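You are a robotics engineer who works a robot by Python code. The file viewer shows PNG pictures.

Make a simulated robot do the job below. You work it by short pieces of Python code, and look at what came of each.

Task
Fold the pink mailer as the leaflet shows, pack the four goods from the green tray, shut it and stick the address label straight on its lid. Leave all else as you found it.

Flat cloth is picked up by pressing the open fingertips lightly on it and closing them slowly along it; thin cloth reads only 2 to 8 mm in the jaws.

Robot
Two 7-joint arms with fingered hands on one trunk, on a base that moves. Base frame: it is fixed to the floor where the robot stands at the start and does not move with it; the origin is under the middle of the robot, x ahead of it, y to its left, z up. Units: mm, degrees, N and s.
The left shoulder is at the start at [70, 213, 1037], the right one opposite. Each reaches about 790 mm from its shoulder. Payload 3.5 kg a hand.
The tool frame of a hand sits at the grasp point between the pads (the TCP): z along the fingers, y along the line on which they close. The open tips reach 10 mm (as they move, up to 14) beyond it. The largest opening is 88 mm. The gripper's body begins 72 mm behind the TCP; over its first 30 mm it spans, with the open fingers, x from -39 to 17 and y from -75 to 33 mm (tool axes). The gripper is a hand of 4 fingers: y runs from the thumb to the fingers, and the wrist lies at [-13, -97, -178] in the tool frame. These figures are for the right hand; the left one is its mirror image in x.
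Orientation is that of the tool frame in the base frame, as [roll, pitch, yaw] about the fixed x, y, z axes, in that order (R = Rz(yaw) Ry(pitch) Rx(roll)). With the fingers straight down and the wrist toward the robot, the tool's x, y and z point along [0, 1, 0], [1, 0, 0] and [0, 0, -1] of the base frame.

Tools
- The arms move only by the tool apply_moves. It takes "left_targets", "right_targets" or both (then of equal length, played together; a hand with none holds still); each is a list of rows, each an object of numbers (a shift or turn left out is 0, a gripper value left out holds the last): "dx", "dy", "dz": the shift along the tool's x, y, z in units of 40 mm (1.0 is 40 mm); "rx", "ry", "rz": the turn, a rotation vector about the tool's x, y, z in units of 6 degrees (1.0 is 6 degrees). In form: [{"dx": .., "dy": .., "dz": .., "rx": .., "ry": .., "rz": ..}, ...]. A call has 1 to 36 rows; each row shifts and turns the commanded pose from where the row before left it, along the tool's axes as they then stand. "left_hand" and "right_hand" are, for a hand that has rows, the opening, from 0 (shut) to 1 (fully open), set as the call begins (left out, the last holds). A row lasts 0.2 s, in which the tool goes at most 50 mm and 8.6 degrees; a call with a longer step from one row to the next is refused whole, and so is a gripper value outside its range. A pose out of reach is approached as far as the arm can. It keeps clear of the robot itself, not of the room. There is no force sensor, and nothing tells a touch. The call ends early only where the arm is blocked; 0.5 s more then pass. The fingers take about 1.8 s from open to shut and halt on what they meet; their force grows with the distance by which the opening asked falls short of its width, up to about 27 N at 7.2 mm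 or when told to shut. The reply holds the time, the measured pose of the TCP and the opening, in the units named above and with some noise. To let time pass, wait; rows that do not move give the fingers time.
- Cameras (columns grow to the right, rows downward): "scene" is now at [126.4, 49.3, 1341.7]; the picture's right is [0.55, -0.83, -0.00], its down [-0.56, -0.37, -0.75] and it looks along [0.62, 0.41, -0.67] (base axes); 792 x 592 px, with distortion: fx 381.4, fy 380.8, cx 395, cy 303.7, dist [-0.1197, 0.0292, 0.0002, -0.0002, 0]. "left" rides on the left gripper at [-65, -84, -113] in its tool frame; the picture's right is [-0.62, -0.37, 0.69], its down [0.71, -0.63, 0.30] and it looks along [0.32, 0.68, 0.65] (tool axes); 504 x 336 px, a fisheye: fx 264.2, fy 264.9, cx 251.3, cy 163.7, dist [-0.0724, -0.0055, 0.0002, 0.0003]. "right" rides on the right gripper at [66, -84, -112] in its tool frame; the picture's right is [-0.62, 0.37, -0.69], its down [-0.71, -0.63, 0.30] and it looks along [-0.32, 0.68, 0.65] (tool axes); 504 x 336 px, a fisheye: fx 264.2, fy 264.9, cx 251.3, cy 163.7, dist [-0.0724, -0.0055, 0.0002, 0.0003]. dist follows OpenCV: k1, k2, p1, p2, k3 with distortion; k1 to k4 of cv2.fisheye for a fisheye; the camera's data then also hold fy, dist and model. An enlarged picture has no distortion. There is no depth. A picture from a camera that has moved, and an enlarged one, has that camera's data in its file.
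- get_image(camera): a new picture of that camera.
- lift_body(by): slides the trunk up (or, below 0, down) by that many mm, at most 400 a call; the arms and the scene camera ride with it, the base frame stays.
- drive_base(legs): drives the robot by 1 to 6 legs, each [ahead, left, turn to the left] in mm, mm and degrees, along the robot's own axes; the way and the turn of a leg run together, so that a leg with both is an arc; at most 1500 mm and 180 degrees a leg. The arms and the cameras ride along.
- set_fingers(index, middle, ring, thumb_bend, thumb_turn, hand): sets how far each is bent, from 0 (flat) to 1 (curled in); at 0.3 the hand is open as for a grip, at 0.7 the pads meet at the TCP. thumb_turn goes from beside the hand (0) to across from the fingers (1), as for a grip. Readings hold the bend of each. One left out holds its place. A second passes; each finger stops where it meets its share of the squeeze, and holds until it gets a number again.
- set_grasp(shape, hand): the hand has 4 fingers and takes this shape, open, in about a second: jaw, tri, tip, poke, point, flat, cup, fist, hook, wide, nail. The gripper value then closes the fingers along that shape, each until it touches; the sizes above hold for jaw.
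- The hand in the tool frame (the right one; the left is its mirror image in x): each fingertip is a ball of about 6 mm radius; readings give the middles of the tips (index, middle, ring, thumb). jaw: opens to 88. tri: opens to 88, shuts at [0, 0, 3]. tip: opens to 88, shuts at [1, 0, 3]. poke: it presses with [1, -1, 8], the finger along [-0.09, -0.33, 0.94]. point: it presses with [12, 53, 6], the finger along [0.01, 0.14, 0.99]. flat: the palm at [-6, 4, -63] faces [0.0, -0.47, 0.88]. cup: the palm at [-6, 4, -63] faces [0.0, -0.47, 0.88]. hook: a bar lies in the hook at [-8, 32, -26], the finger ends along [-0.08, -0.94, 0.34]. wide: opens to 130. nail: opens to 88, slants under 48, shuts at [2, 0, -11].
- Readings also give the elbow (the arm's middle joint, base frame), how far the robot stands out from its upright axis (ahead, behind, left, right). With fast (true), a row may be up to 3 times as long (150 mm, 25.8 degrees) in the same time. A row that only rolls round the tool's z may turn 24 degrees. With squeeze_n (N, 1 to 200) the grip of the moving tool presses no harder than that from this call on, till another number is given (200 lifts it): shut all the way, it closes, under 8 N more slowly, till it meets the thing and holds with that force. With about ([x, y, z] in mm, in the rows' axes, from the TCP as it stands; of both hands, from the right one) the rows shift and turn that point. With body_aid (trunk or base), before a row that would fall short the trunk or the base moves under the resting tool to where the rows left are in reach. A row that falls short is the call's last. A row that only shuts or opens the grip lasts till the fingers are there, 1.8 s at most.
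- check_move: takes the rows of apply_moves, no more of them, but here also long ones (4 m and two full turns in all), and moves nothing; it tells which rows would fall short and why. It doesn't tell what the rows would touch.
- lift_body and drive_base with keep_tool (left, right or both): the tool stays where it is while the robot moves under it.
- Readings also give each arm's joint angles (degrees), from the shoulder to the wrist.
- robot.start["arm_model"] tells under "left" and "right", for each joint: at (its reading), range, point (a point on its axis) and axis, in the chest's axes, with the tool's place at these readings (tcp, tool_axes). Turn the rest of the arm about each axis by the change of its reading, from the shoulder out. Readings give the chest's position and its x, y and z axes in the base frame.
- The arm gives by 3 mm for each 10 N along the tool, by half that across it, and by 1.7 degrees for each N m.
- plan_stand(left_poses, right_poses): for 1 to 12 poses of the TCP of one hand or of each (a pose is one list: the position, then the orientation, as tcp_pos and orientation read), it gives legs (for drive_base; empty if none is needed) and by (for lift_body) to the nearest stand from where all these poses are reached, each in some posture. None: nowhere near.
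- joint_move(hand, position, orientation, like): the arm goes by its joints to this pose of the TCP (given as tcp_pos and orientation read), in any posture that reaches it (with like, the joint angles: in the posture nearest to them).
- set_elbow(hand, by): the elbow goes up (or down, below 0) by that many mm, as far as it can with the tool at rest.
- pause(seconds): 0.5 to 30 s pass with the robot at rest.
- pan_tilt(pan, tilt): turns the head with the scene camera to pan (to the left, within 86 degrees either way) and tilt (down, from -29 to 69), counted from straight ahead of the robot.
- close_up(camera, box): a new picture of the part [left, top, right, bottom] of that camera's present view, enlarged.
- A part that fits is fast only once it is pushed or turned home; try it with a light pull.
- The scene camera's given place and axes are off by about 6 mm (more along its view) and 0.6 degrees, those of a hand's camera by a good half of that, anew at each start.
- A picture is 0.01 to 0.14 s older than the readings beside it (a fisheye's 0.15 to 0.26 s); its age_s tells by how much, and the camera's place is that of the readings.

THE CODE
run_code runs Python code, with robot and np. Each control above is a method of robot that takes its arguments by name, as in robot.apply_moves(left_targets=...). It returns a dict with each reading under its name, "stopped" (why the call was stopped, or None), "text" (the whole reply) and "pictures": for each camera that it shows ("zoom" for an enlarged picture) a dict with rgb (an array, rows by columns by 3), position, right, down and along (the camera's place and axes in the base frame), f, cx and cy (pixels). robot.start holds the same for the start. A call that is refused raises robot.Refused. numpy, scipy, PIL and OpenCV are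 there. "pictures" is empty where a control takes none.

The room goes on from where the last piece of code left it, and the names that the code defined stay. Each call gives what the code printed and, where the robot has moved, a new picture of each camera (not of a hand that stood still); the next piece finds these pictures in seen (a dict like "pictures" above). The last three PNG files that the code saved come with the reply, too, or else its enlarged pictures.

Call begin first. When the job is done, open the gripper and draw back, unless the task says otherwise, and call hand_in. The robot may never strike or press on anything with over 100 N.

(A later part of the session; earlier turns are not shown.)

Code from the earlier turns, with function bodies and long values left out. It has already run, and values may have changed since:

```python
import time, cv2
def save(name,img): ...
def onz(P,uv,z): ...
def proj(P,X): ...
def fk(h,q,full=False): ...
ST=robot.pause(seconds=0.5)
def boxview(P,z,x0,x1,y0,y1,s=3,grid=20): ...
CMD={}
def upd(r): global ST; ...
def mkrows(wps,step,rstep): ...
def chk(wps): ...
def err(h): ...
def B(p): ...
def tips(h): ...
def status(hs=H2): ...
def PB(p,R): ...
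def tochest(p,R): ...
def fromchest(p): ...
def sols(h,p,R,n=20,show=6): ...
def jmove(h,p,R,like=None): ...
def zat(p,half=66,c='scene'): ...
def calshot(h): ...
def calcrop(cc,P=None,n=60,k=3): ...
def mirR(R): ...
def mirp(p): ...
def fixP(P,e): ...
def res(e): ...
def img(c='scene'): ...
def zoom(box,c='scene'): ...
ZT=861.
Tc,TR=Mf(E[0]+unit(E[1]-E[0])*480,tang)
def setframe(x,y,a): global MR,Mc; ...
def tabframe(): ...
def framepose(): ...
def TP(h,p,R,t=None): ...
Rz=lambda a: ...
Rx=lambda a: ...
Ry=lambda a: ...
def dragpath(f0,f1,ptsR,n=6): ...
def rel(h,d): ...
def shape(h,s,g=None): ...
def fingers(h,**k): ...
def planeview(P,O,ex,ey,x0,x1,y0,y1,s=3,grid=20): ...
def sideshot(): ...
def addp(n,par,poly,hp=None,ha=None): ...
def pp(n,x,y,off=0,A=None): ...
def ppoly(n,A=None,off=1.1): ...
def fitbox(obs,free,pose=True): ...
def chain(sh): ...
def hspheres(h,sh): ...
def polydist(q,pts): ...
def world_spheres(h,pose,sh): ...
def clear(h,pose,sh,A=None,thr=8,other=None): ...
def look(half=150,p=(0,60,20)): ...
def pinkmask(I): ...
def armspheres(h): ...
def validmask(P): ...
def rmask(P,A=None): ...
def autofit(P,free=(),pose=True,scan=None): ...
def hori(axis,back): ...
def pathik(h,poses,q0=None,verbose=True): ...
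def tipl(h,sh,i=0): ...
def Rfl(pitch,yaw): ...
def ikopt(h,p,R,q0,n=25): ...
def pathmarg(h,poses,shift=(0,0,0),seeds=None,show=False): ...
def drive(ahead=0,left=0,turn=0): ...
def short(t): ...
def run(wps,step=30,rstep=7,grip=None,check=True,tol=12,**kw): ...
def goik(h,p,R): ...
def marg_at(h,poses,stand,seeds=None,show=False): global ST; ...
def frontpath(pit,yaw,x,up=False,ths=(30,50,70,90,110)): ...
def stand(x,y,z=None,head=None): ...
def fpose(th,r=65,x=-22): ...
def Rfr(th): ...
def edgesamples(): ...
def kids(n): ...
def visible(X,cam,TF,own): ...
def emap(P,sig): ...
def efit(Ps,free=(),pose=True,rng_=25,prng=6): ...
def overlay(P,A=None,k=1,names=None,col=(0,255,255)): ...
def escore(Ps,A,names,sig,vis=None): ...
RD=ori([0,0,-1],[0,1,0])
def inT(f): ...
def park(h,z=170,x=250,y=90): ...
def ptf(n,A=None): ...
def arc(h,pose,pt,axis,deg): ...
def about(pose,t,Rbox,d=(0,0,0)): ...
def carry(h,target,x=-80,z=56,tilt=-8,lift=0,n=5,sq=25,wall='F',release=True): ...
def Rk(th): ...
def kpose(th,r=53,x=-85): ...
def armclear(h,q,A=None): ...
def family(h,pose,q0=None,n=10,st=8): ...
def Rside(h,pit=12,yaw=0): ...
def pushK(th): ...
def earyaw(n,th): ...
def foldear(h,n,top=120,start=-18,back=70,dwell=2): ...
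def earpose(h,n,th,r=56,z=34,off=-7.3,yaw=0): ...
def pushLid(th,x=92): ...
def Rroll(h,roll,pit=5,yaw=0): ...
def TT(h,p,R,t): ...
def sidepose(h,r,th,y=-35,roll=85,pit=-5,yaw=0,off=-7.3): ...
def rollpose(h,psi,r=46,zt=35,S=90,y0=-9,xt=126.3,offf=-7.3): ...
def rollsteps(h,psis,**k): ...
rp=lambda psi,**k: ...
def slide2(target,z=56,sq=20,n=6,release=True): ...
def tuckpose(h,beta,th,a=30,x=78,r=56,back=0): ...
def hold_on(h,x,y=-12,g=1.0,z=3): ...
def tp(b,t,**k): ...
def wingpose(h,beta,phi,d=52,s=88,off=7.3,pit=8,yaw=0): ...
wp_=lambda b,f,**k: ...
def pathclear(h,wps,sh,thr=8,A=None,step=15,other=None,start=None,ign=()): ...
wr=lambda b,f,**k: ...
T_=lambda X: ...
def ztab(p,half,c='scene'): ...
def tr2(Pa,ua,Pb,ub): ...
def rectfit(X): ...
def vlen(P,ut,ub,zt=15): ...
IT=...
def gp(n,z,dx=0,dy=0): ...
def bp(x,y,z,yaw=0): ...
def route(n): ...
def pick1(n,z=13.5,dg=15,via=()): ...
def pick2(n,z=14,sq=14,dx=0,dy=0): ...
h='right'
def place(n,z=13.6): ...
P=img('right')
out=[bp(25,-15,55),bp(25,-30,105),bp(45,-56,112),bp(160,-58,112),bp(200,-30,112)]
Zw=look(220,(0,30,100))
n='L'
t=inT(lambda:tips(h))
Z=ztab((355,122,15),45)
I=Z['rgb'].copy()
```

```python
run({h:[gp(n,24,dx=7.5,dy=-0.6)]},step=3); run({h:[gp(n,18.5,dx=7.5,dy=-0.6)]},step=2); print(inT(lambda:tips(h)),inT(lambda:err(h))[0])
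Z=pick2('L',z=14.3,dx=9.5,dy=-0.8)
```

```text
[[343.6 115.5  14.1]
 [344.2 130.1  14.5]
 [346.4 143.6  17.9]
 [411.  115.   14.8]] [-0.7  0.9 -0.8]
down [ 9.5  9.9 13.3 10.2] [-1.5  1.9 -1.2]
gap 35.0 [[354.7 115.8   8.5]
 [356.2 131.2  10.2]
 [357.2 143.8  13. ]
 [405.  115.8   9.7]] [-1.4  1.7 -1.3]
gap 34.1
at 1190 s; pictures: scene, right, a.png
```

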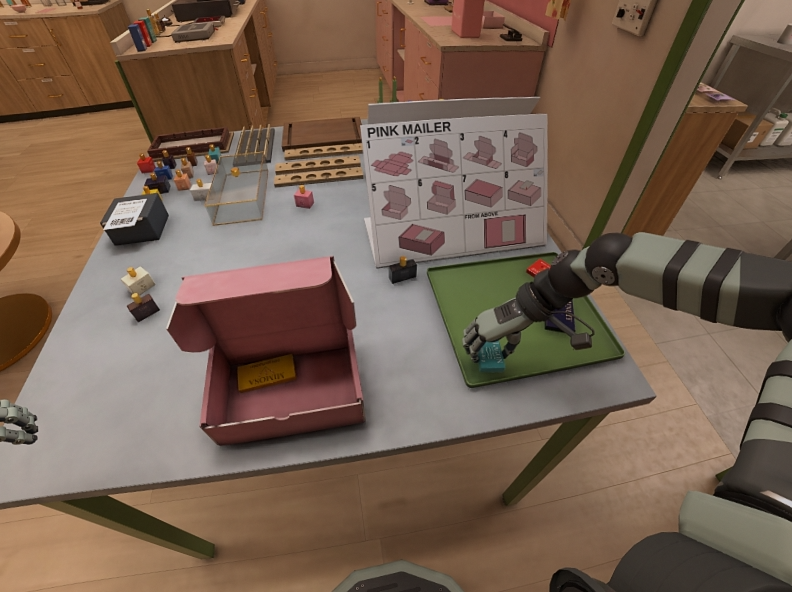

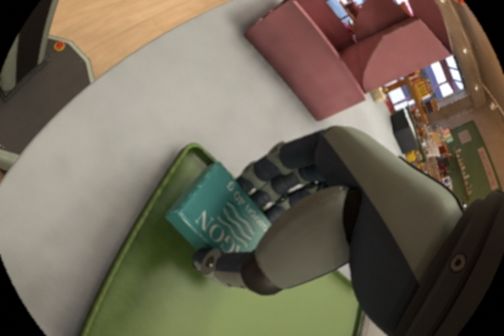

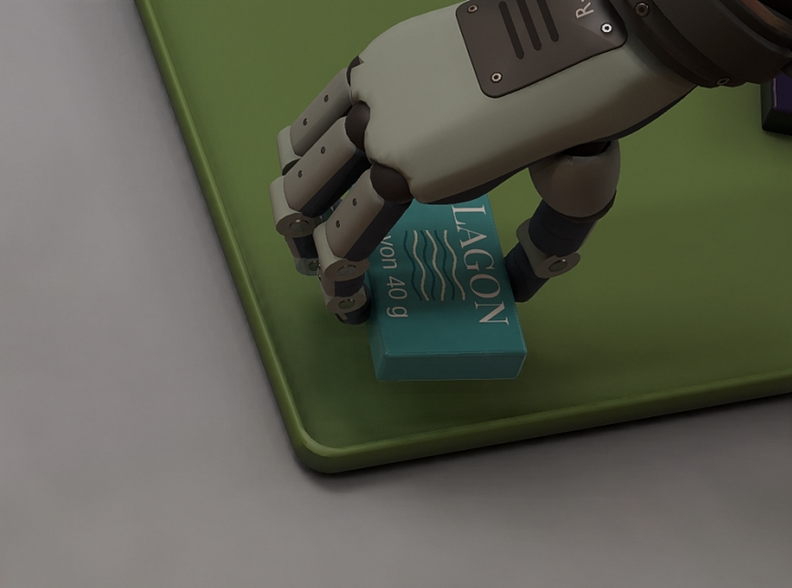

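```python
IT['L']['to']=(56,26)
rt=route(n); print(pathclear(h,[gp(n,112,9.5)]+rt,0.47,12,ign=('base','table','tray')))
run({h:[gp(n,112,9.5)]},step=20); print(ST['right_finger_gap'])
run({h:rt[:4]},step=22); print(ST['right_finger_gap'])
run({h:rt[4:]},step=12)
print(ST['right_finger_gap'],tips(h),err(h)[0])
P=img('right'); save('a.png',cv2.resize(np.clip(P['rgb']*1.3,0,255),None,fx=2,fy=2))
```

```text
{'K': (('mid1', 4.7), [52.0, 26.0, 24.0])}
34.1
33.3
33.3 [[46.  50.2 19.7]
 [59.9 50.5 18.8]
 [74.8 49.5 22.3]
 [50.1  1.  19.7]] [-1.3  2.  -1.2]
at 1200 s; pictures: scene, right, a.png
```

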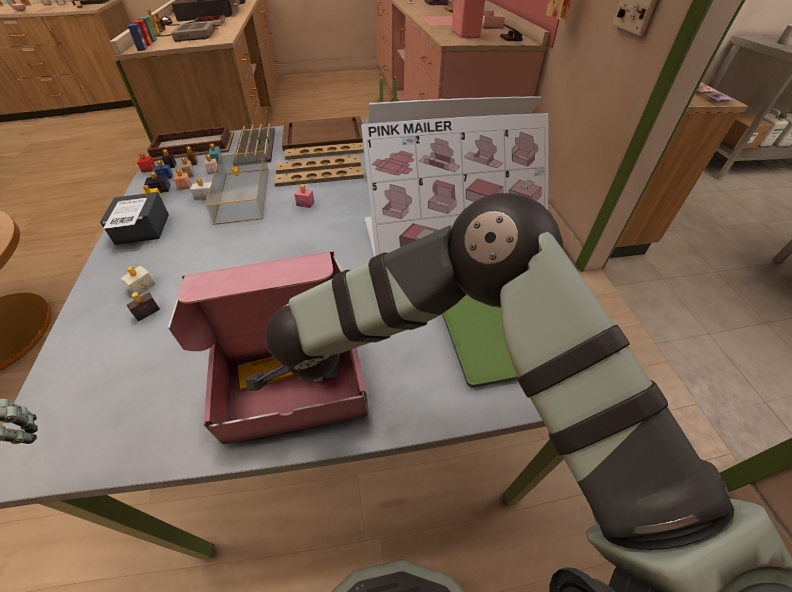

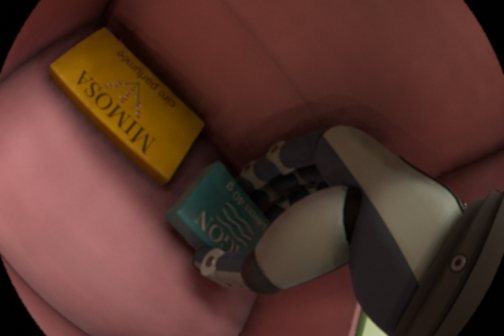

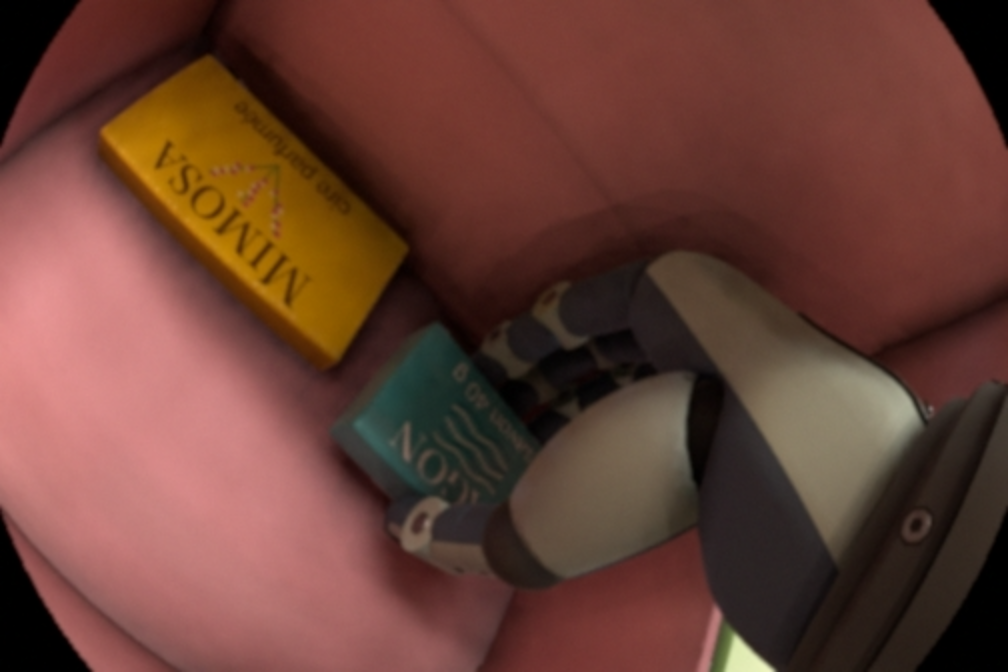

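```python
place('L',z=13.8)
run({h:[bp(56,5,48)]},step=8)
upd(robot.set_fingers(hand='right',thumb_bend=0.35)); upd(robot.set_fingers(hand='right',index=1,middle=1,ring=1)); upd(robot.set_fingers(hand='right',thumb_bend=0.55))
print(ST['right_bend'],ST['right_fingertips'],tips(h))
print((np.array(ST['right_fingertips'])))
Zw=look(220,(0,30,100)); efit([Zw],free=[],pose=True,prng=3); save('b.png',overlay(Zw))
P=img('right'); save('a.png',cv2.resize(np.clip(P['rgb']*1.3,0,255),None,fx=2,fy=2))
```

```text
down [11.6 10.7 14.2 11.6] [-0.3  1.   0.9]
gap 46.5 [55.2 55.7 54.7 -4.3]
[0.83, 0.87, 0.86, 0.43, 1.0] [[3.0, -14.2, -16.9], [-8.1, -15.0, -25.9], [-19.6, -15.6, -27.7], [1.3, -22.3, 3.0]] [[ 49.4  -8.3  65.4]
 [ 60.4  -9.   74.4]
 [ 71.9  -9.6  76.2]
 [ 51.1 -16.5  45.5]]
[[  3.  -14.2 -16.9]
 [ -8.1 -15.  -25.9]
 [-19.6 -15.6 -27.7]
 [  1.3 -22.3   3. ]]
pose [ 33.7 137.2   5. ] {}
at 1209 s; pictures: scene, right, b.png, a.png
```

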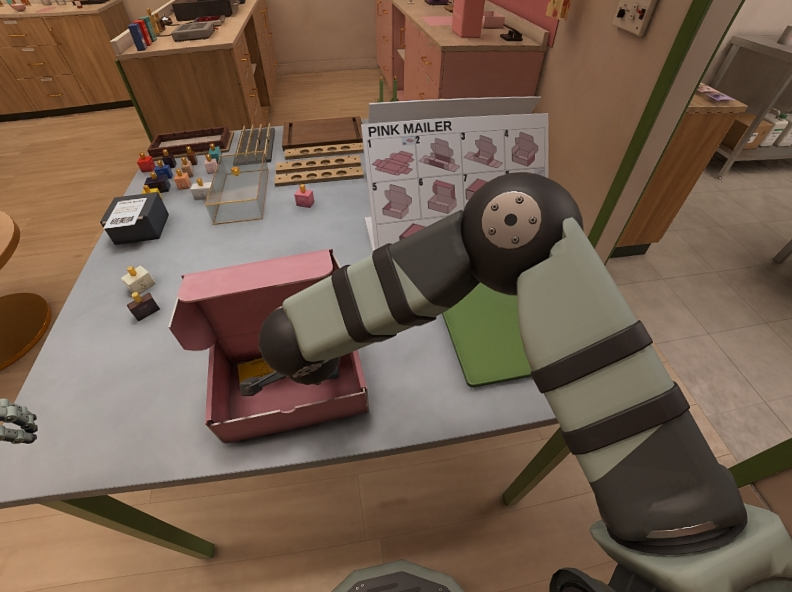

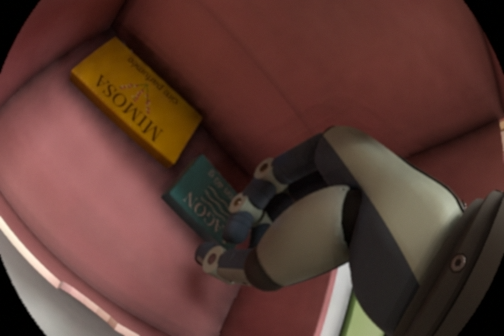

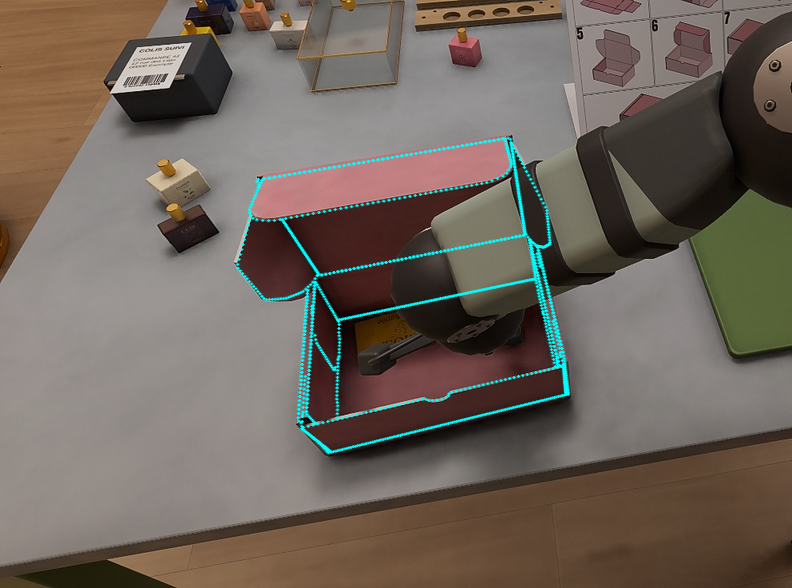

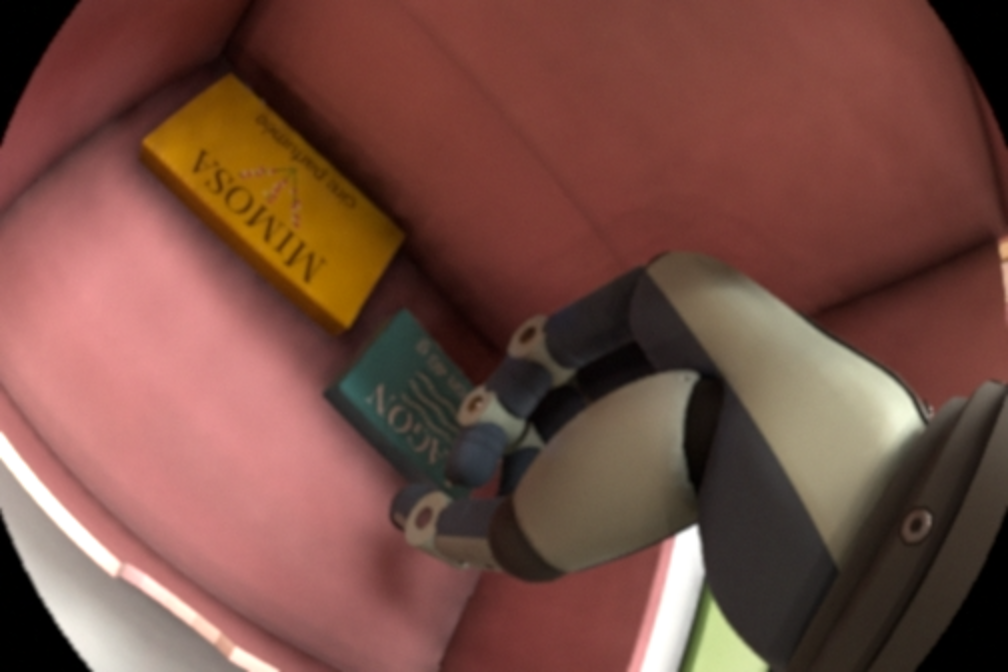

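```python
efit([Zw],free=['Lid','T','WL'],pose=True,prng=1,rng_=6)
q=np.array(ST['right_joint angles']); print(q)
pts=fk('right',q,True)[2]; print([B(fromchest(p)).round() for p in pts])
print(clear('right',CMD['right'],'shut',thr=40))
Z=look(70,(70,0,200)); save('a.png',Z['rgb'])
```

```text
pose [ 33.7 137.6   5.3] {'Lid': 7.0, 'T': 73.0, 'WL': 71.0}
[117.9  -6.3  58.  100.   61.1  13.9  15.5]
[array([ 210., -435.,  291.]), array([ 277., -438.,  291.]), array([ 271., -360.,  332.]), array([ 234., -172.,  413.]), array([  49., -133.,  294.]), array([  56., -105.,  228.]), array([ 58., -72., 184.])]
{'base': ('thtip', 36.2), 'EFR': ('ringtip', 36.6), 'EKR': ('ring1', 33.7), 'SR': ('ring1', 35.4), 'PR': ('ring1', 28.9), 'IR': ('ring1', 28.9), 'WR': ('palm', 39.7), 'table': ('thtip', 38.5)}
at 1209 s; pictures: a.png
```

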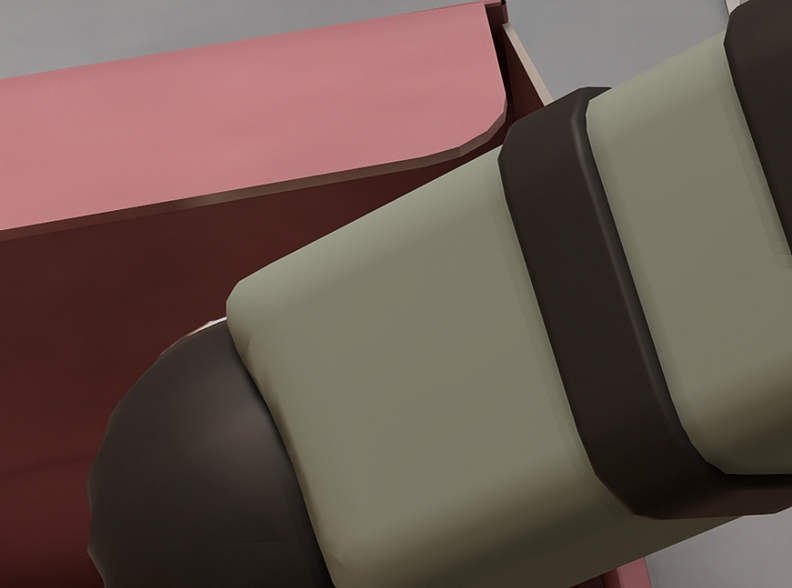

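```python
tt=np.array(ST['right_fingertips'][3]); Rt=Rx(10)@RD
th=lambda x,y,z: TP('right',[x,y,z],Rt,tt)
run({h:[th(54,-22,40)]},step=8); run({h:[th(54,-22,11)]},step=5); print(tips(h)[3],err(h)[0])
run({h:[th(54.5,24,11)]},step=4); print(tips(h)[3],err(h)[0])
run({h:[th(54,5,12),th(40,-8,30),th(-42,-8,30),th(-42,-6,11)]},step=9); print(tips(h)[3],err(h)[0])
run({h:[th(-42,17,11)]},step=3); print(tips(h)[3],err(h)[0])
run({h:[th(-42,0,12),th(-30,-25,40)]},step=8)
out=[bp(25,-15,55),bp(25,-30,105),bp(45,-60,112),bp(160,-62,112),bp(200,-34,112)]
run({h:out},step=25)
shape(h,'jaw',0.83)
n='Mn'
run({h:[gp(n,100)]},step=35)
Zw=look(220,(0,30,100)); efit([Zw],free=['Lid'],pose=True,prng=2,rng_=4)
Z=look(100,(0,0,20)); save('a.png',np.clip(boxview(Z,ZT+14.3,-125,125,-90,90,3.5,20)*1.5,0,255))
```

```text
[ 54.8 -20.9  12. ] [0.9 1.1 1. ]
[56.4 25.  10.6] [-0.4  2.7  0.3]
[-36.6 -11.2  11. ] [-0.2  1.3 -0.7]
[-36.7  11.6  12. ] [-0.2  1.1  0.4]
pose [ 34.3 137.6   5.3] {'Lid': 7.0}
at 1232 s; pictures: scene, right, a.png
```

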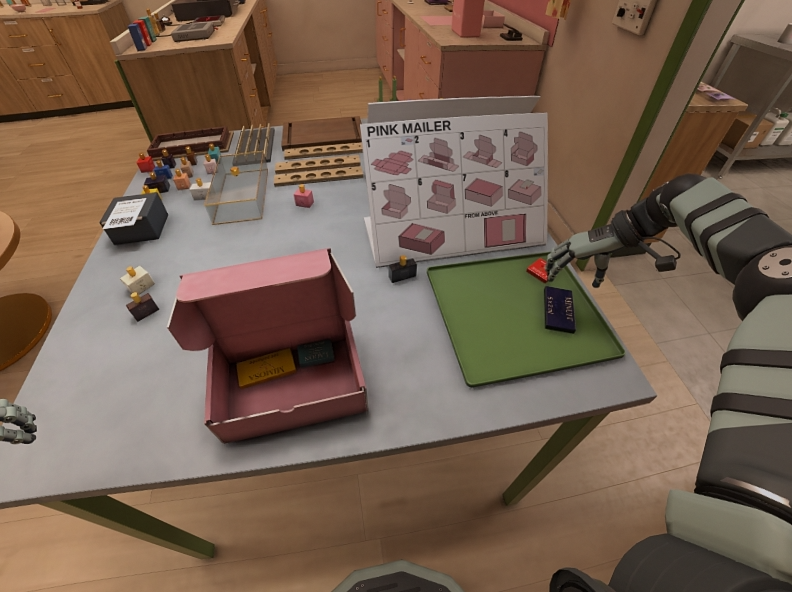

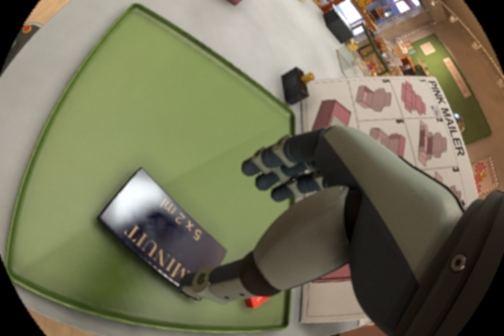

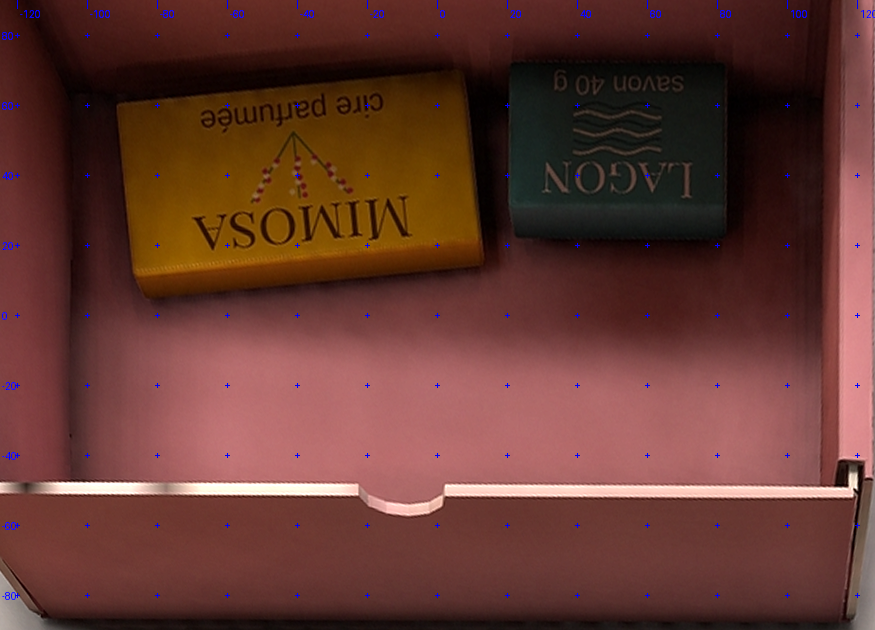

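```python
IT['Mn']['to']=(36,-17); IT['C']['to']=(-56,-24)
for n_ in ('Mn','C'): print(clear(h,bp(*IT[n_]['to'],13.5),(IT[n_]['w']+4)/88,thr=20),clear(h,bp(IT[n_]['to'][0],-24,45),(IT[n_]['w']+4)/88,thr=20))
n='Mn'; t=pick1(n)
print(t[[0,1]].mean(0)[:2]*0.5+t[3,:2]*0.5)
Z=pick2(n,z=13.8,sq=16)
```

```text
{'base': ('midtip', 2.2), 'F': ('thtip', 15.9), 'table': ('midtip', 4.5)} {'F': ('thtip', 12.3)}
{'base': ('midtip', 2.2), 'F': ('th2', 11.6), 'table': ('midtip', 4.5)} {'F': ('th2', 14.9)}
tips [[529.  226.3  29.6]
 [534.  238.6  30.5]
 [540.1 251.2  33.1]
 [608.2 196.4  31. ]] gap 73.2 err [-1.9  2.5 -0.3]
[569.8 214.4]
down [ 8.6  9.5 12.1 10. ] [ 0.5  1.2 -1.1]
gap 52.8 [[542.6 220.2  10. ]
 [546.2 233.    8.9]
 [553.5 245.6  12.9]
 [604.2 197.7  10.3]] [ 0.4  1.3 -1. ]
gap 52.7
at 1239 s; pictures: scene, right, a.png
```

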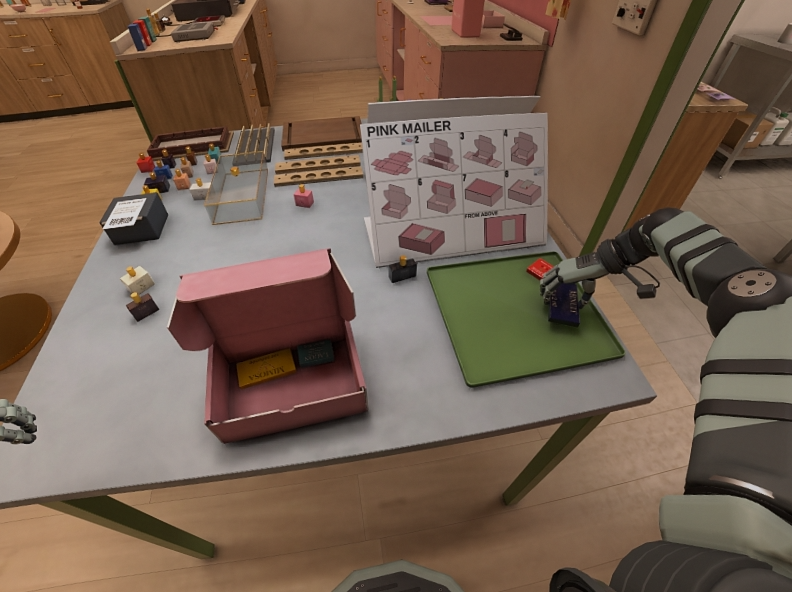

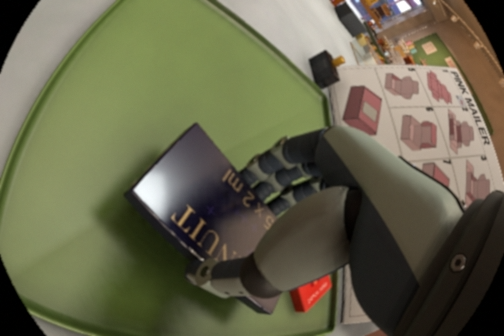

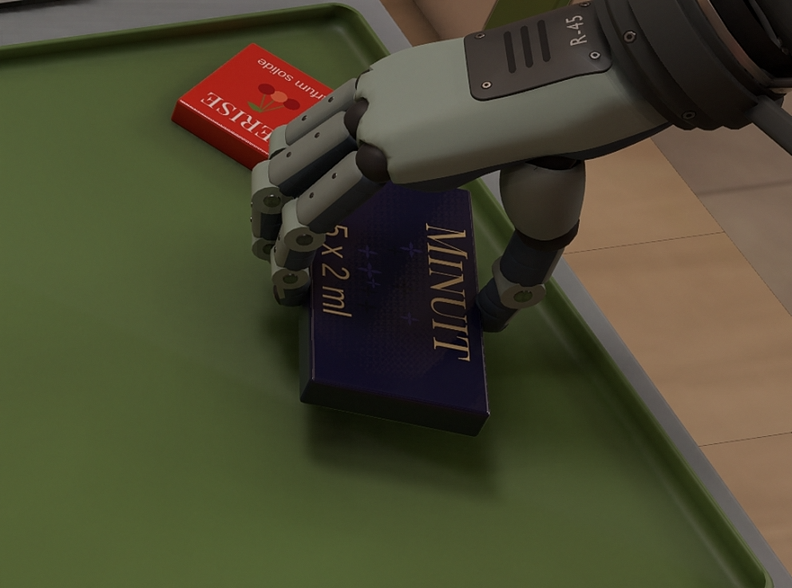

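```python
def route(n):
    x,y=IT[n]['to']; xe=max(min(x,45),25)
    return [TT('right',[330,170,112],Rz(15)@RD,[-4,0,0]),bp(215,-40,112),bp(165,-66,112),bp(xe+15,-64,112),bp(xe,-32,104),bp(xe,y,55),bp(x,y,36),bp(x,y,25)]
rt=route(n); print(pathclear(h,[gp(n,112)]+rt,0.65,14,ign=('base','table','tray')),short(chk({h:[gp(n,112)]+rt})))
run({h:[gp(n,112)]},step=20); print(ST['right_finger_gap'])
run({h:rt[:4]},step=22); print(ST['right_finger_gap'])
run({h:rt[4:]},step=12)
print(ST['right_finger_gap'],tips(h),err(h)[0])
P=img('right'); save('a.png',cv2.resize(np.clip(P['rgb']*1.5,0,255),None,fx=2,fy=2))
```

```text
{} every row is in reach
52.8
52.1
50.9 [[ 25.8  15.6  20.9]
 [ 40.4  15.8  20.9]
 [ 53.8  15.8  24.5]
 [ 29.6 -49.6  20.4]] [-1.3  2.7 -0.9]
at 1249 s; pictures: scene, right, a.png
```

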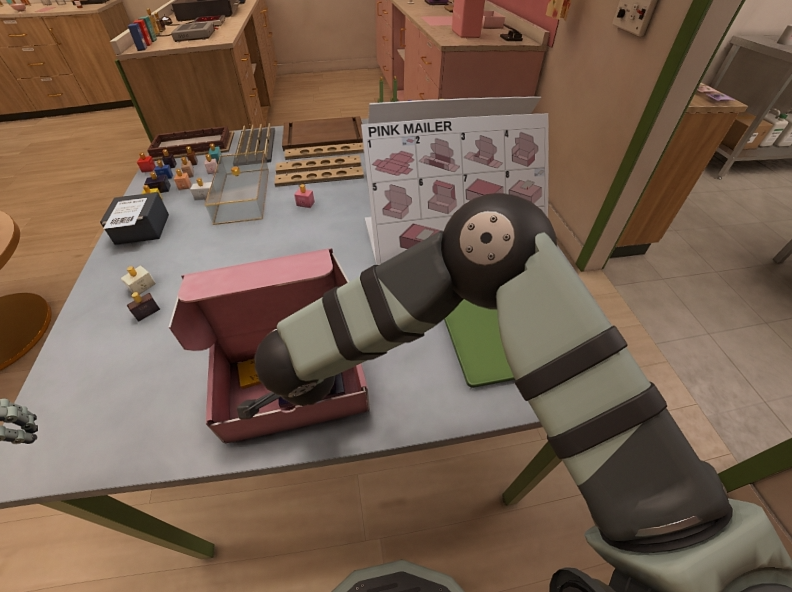

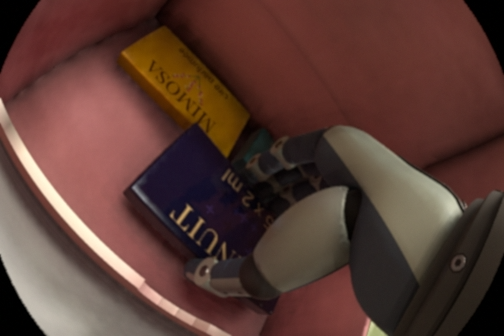

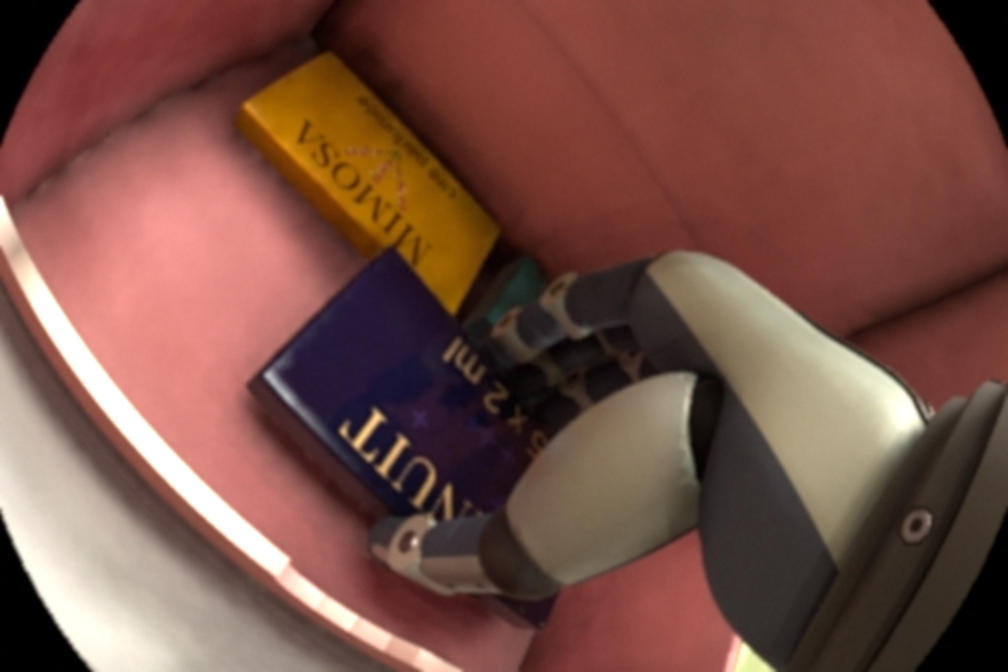

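```python
IT['Mn']['to']=(37,-18)
place('Mn',z=13.2)
out=[bp(37,-18,55),bp(37,-32,105),bp(55,-66,112),bp(165,-68,112),bp(215,-44,112),TT('right',[330,170,112],Rz(15)@RD,[-4,0,0])]
run({h:out},step=25)
n='C'
for yaw in (32,122):
    IT['C']['yaw']=yaw; print(yaw,short(chk({h:[gp(n,100),gp(n,14)]})))
IT['C']['yaw']=32
run({h:[TT('right',[520,200,112],Rz(32)@RD,[-4,0,0])]},step=35)
Zw=look(220,(0,30,100)); efit([Zw],free=['Lid'],pose=True,prng=2,rng_=4)
Z=look(100,(0,0,20)); save('a.png',np.clip(boxview(Z,ZT+14.3,-125,125,-90,90,3.5,20)*1.5,0,255))
```

```text
down [10.   9.9 13.6 10.5] [-1.8  0.   0. ]
gap 62.0 [ 16.5  18.2  17.3 -58. ]
32 right hand would fall short: row 1, 2 (row 1: the arm is stretched; short by 6.0 mm and 0.0 degrees; no clear posture reaches the last pose from here; it does with the base 100.0 mm ahead and 0.0 to the left; it does with the tool turned by [29.0, 6.0, 0.0] de
122 right hand would fall short: row 2, 3 (row 2: the arm is stretched; short by 113.0 mm and 39.0 degrees; no clear posture reaches the last pose from here; it does with the base 141.0 mm ahead and -141.0 to the left; with body_aid the robot looks for a place fro
pose [ 34.3 141.3   5.9] {'Lid': 7.5}
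at 1260 s; pictures: scene, right, a.png
```

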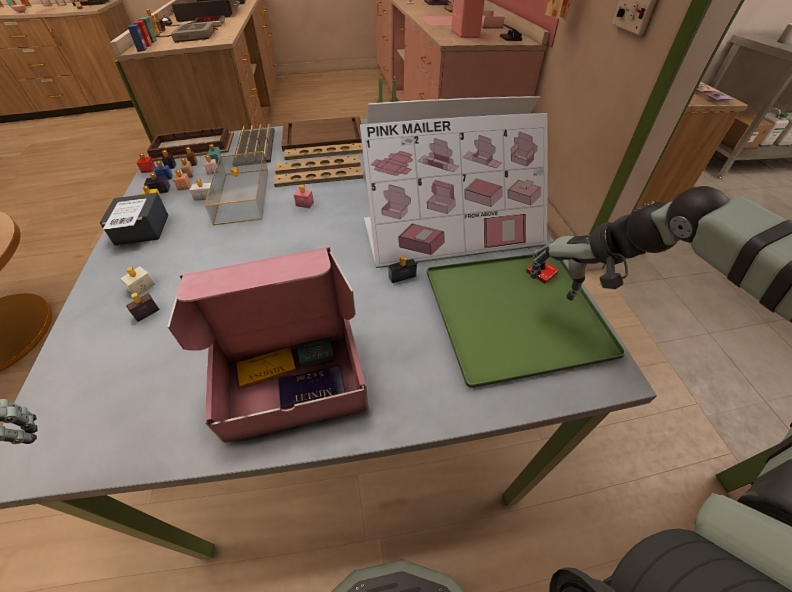

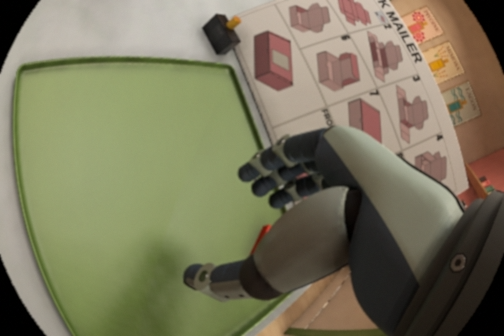

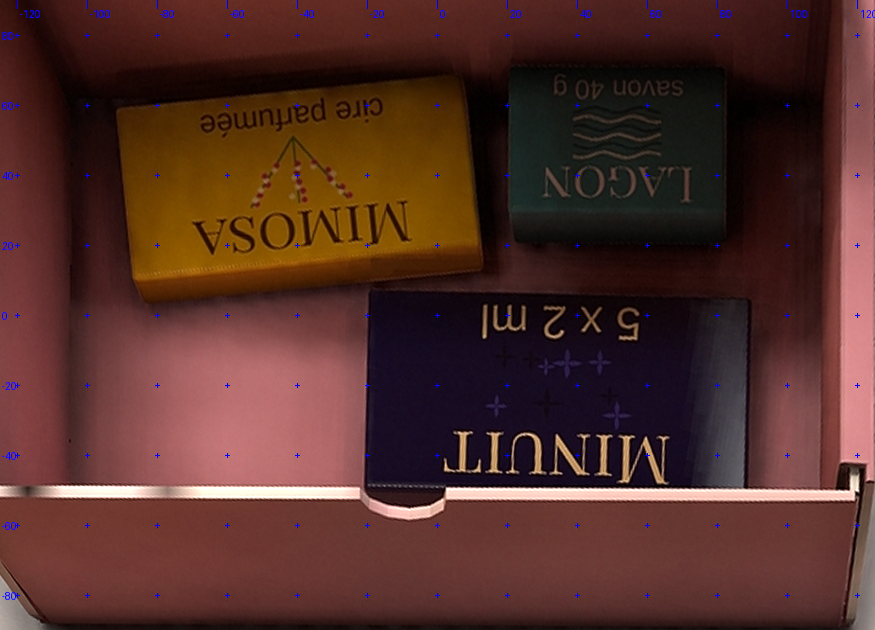

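```python
stand(165,-287,None,None)
Z=ztab((587,326,15),66)
print(T_(onz(Z,[[396,296]],ZT+15)))
t=pick1(n)
print(t[[0,1]].mean(0)[:2]*0.5+t[3,:2]*0.5)
Z=ztab((587,326,15),66); save('b.png',Z['rgb'])
```

```text
stand [ 165.8 -285.7  290.6] 2.3
[[591.1 325.   15. ]]
tips [[558.8 353.1  34.1]
 [571.1 360.   33.2]
 [581.8 367.6  36.6]
 [604.3 290.6  35. ]] gap 64.5 err [-0.4 -1.1  2.3]
[584.6 323.6]
at 1265 s; pictures: scene, right, left, b.png
```

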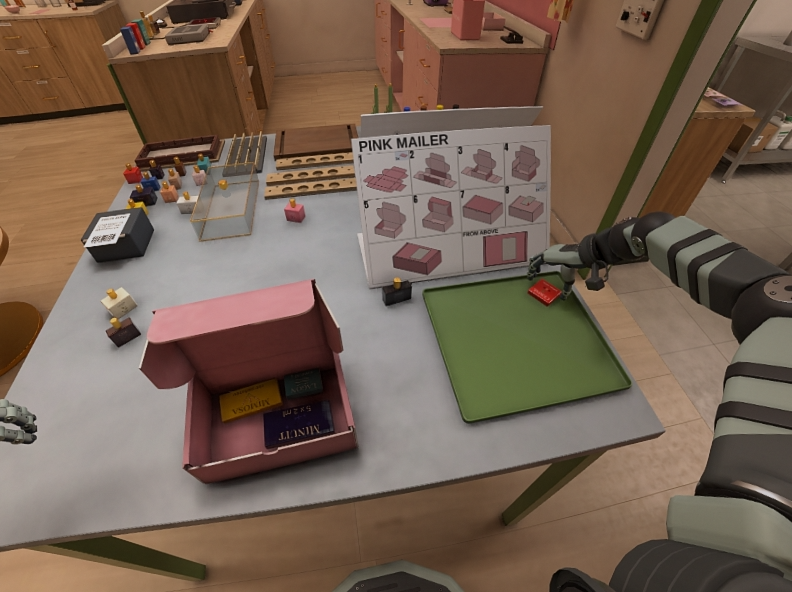

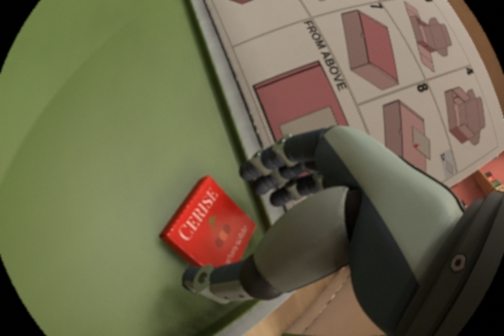

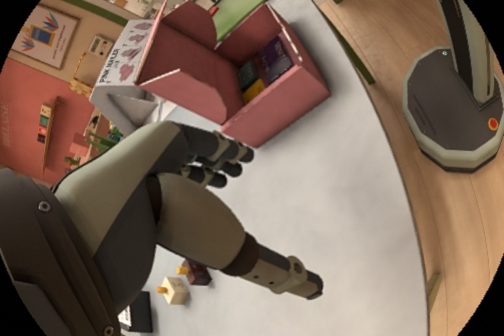

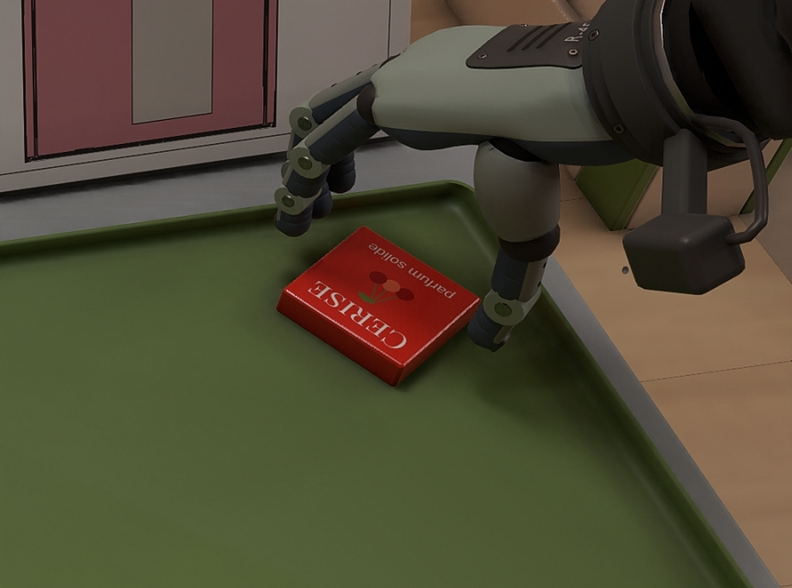

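```python
run({h:[gp(n,14)]},step=5); run({h:[CMD[h]]}); tz=inT(lambda:tips(h))[:,2]; print(tz)
zc=14-(tz[[0,1,3]].mean()-10.4); print(zc)
Z=pick2(n,z=float(np.clip(zc,11,15)),sq=14); zoffC=inT(lambda:err(h))[0]; print(zoffC)
```

```text
[12.8 11.9 15.3 13.7]
11.58538078415213
down [ 9.9  9.  12.4 10.8] [ 0.3 -0.5  0.5]
gap 45.9 [[563.9 346.    8.5]
 [577.4 354.    8.5]
 [587.5 361.   11.7]
 [598.5 298.2  10.2]] [ 0.2 -0.4  0.6]
gap 45.7
[0.4 0.2 1. ]
at 1270 s; pictures: scene, right, a.png
```

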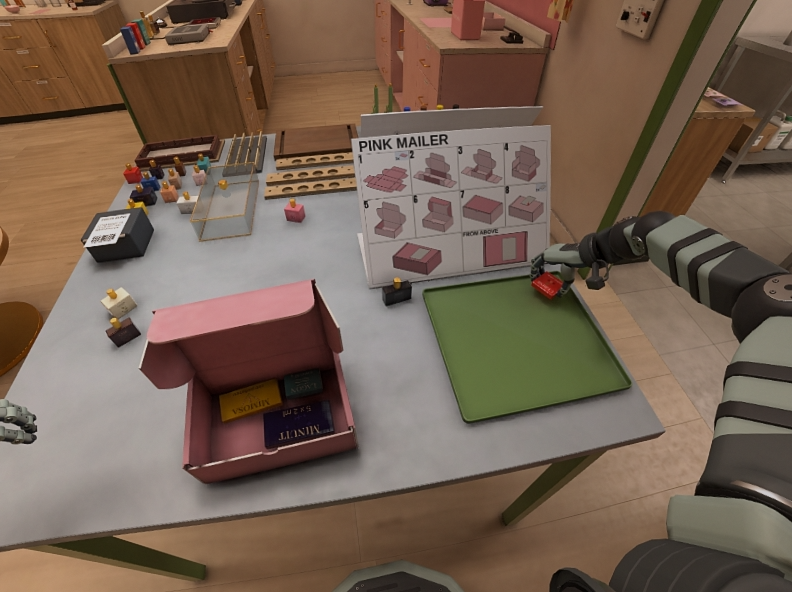

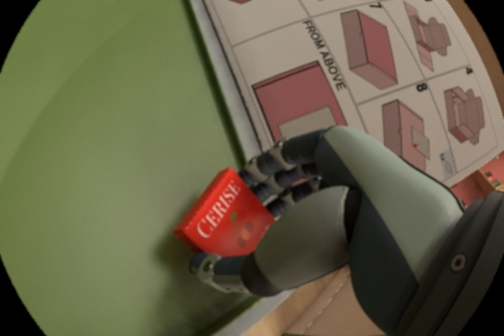

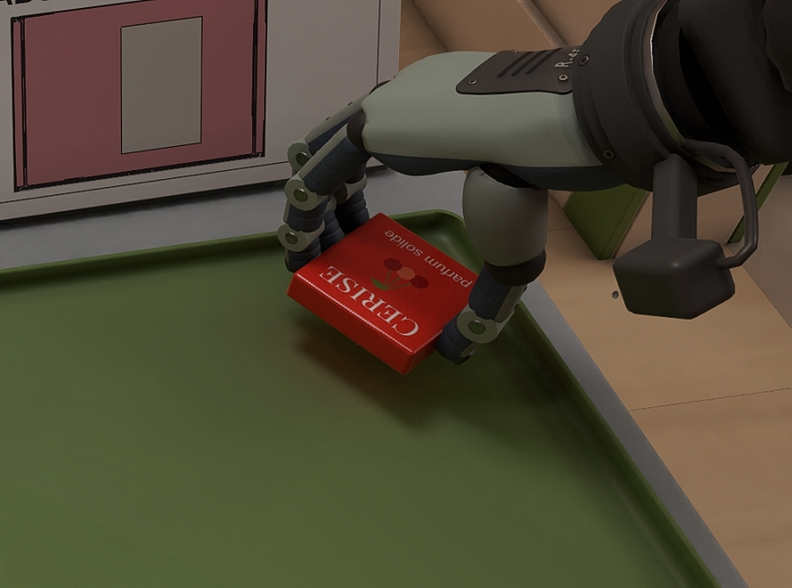

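```python
print([(st,marg_at('right',route(n),st)) for st in [(80,-345,290,2),(50,-330,290,2),(100,-340,290,2),(60,-360,290,2)]])
run({h:[gp(n,70),TT('right',[520,250,115],Rz(25)@RD,[-4,0,0])]},step=20); print(ST['right_finger_gap'])
stand(80,-345,None,None); print(ST['right_finger_gap'],inT(lambda:B(CMD[h][0])))
upd(robot.pan_tilt(pan=-3,tilt=50))
Zw=look(220,(0,30,100)); efit([Zw],free=['Lid'],pose=True,prng=2,rng_=4); save('b.png',overlay(Zw))
rt=route(n); print(pathclear(h,rt,0.58,14,ign=('base','table','tray')),short(chk({h:rt})))
```

```text
[((80, -345, 290, 2), 9), ((50, -330, 290, 2), 4), ((100, -340, 290, 2), 6), ((60, -360, 290, 2), 12)]
44.9
stand [  80.1 -346.5  292. ] 2.4
45.4 [430.6 186.5 116.4]
pose [ 34.3 142.    6.1] {'Lid': 7.5}
{'F': (('th2', 14.0), [-60.0, -24.0, 25.0])} every row is in reach
at 1276 s; pictures: scene, right, left, b.png
```

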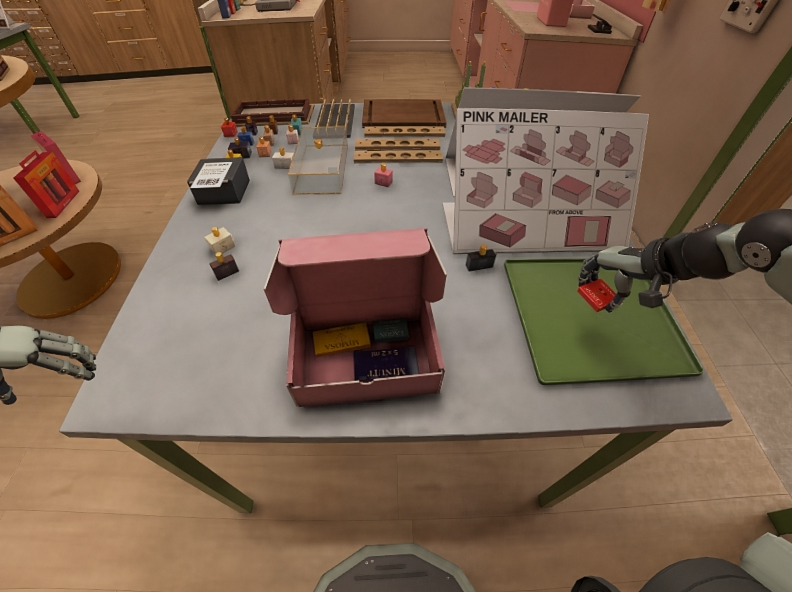

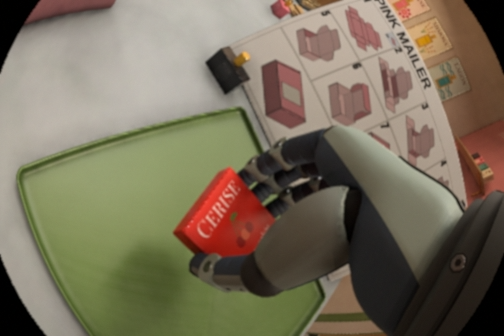

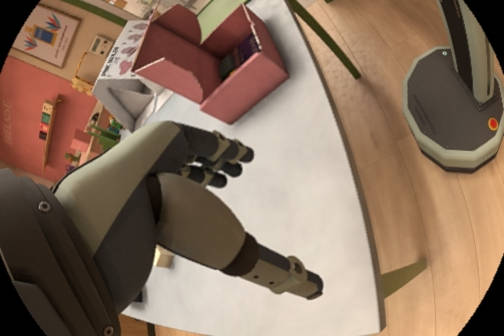

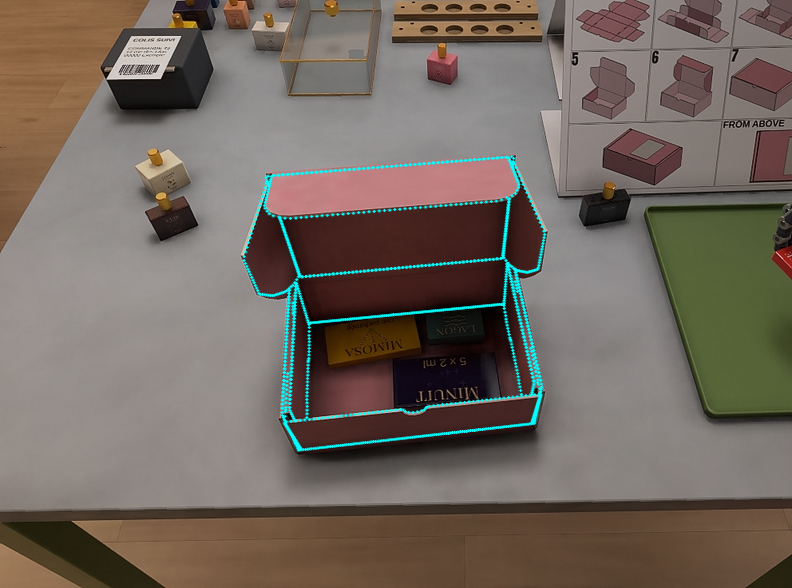

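```python
IT['C']['to']=(-56,-26); rt=route(n)
run({h:rt[:4]},step=22); print(ST['right_finger_gap'])
run({h:rt[4:]},step=12)
print(ST['right_finger_gap'],tips(h),err(h)[0])
P=img('right'); save('a.png',cv2.resize(np.clip(P['rgb']*1.5,0,255),None,fx=2,fy=2))
```

```text
44.6
44.6 [[-64.4   5.3  23. ]
 [-50.1   5.1  23.8]
 [-36.2   6.   25.8]
 [-59.8 -54.2  23.1]] [0.8 2.2 1.3]
at 1284 s; pictures: scene, right, a.png
```

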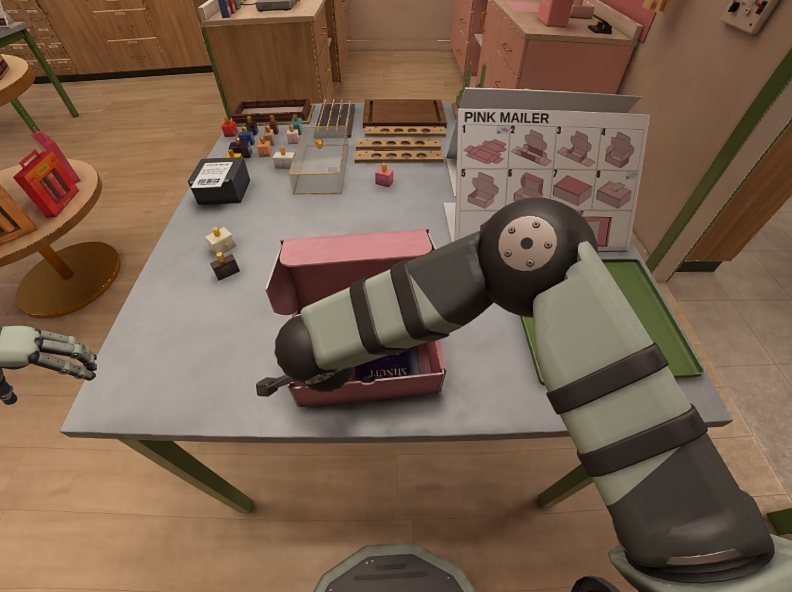

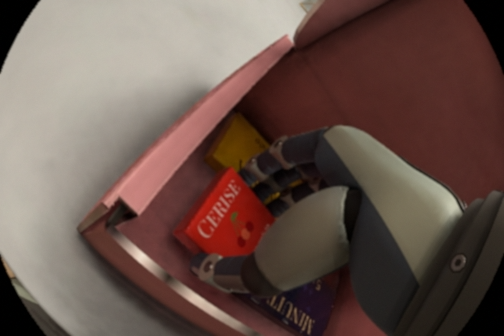

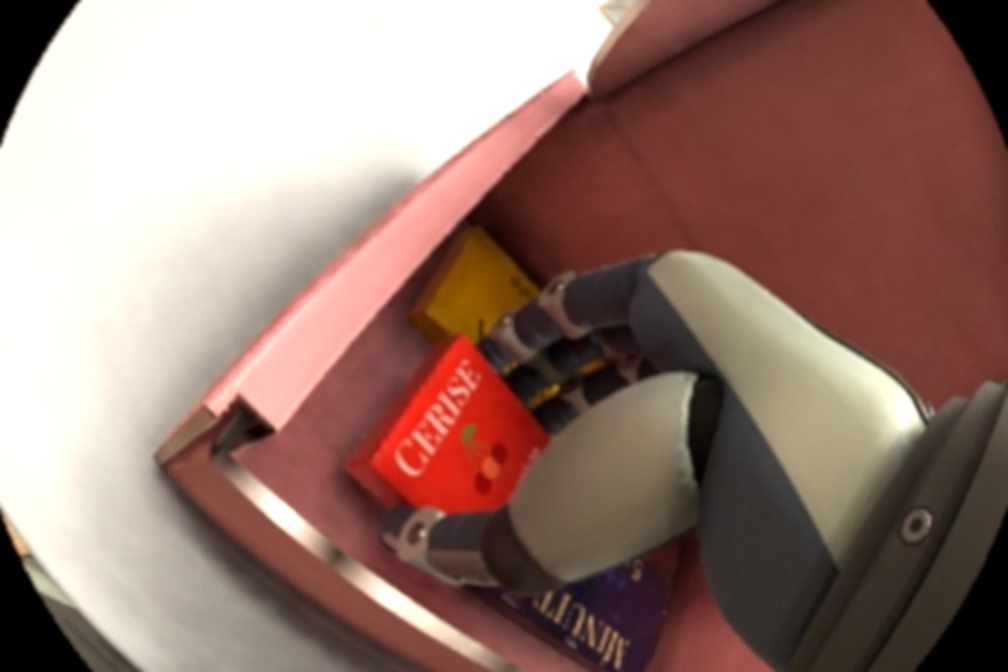

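```python
IT['C']['to']=(-56,-27.5)
place('C',z=11.2)
out=[bp(-45,-25,45),bp(25,-24,55),bp(25,-32,105),bp(45,-66,112),bp(165,-68,112),bp(250,-44,125,30)]
run({h:out},step=22)
run({h:[TT('right',[480,150,150],Rz(50)@RD,[-4,0,0])]},step=35)
Zw=look(220,(0,30,100)); efit([Zw],free=['Lid','T','WL','WR','F'],pose=True,prng=2,rng_=4); save('b.png',overlay(Zw))
Z=look(100,(0,0,20)); save('a.png',np.clip(boxview(Z,ZT+14.3,-125,125,-90,90,3.5,20)*1.5,0,255))
```

```text
down [ 9.5 10.3 12.3  9.2] [-0.1  1.1  1.4]
gap 56.1 [  9.1   9.9   8.3 -60.3]
pose [ 34.3 141.5   5.3] {'Lid': 6.5, 'T': 74.5, 'WL': 70.5, 'WR': 74.0, 'F': 83.5}
at 1296 s; pictures: scene, right, b.png, a.png
```

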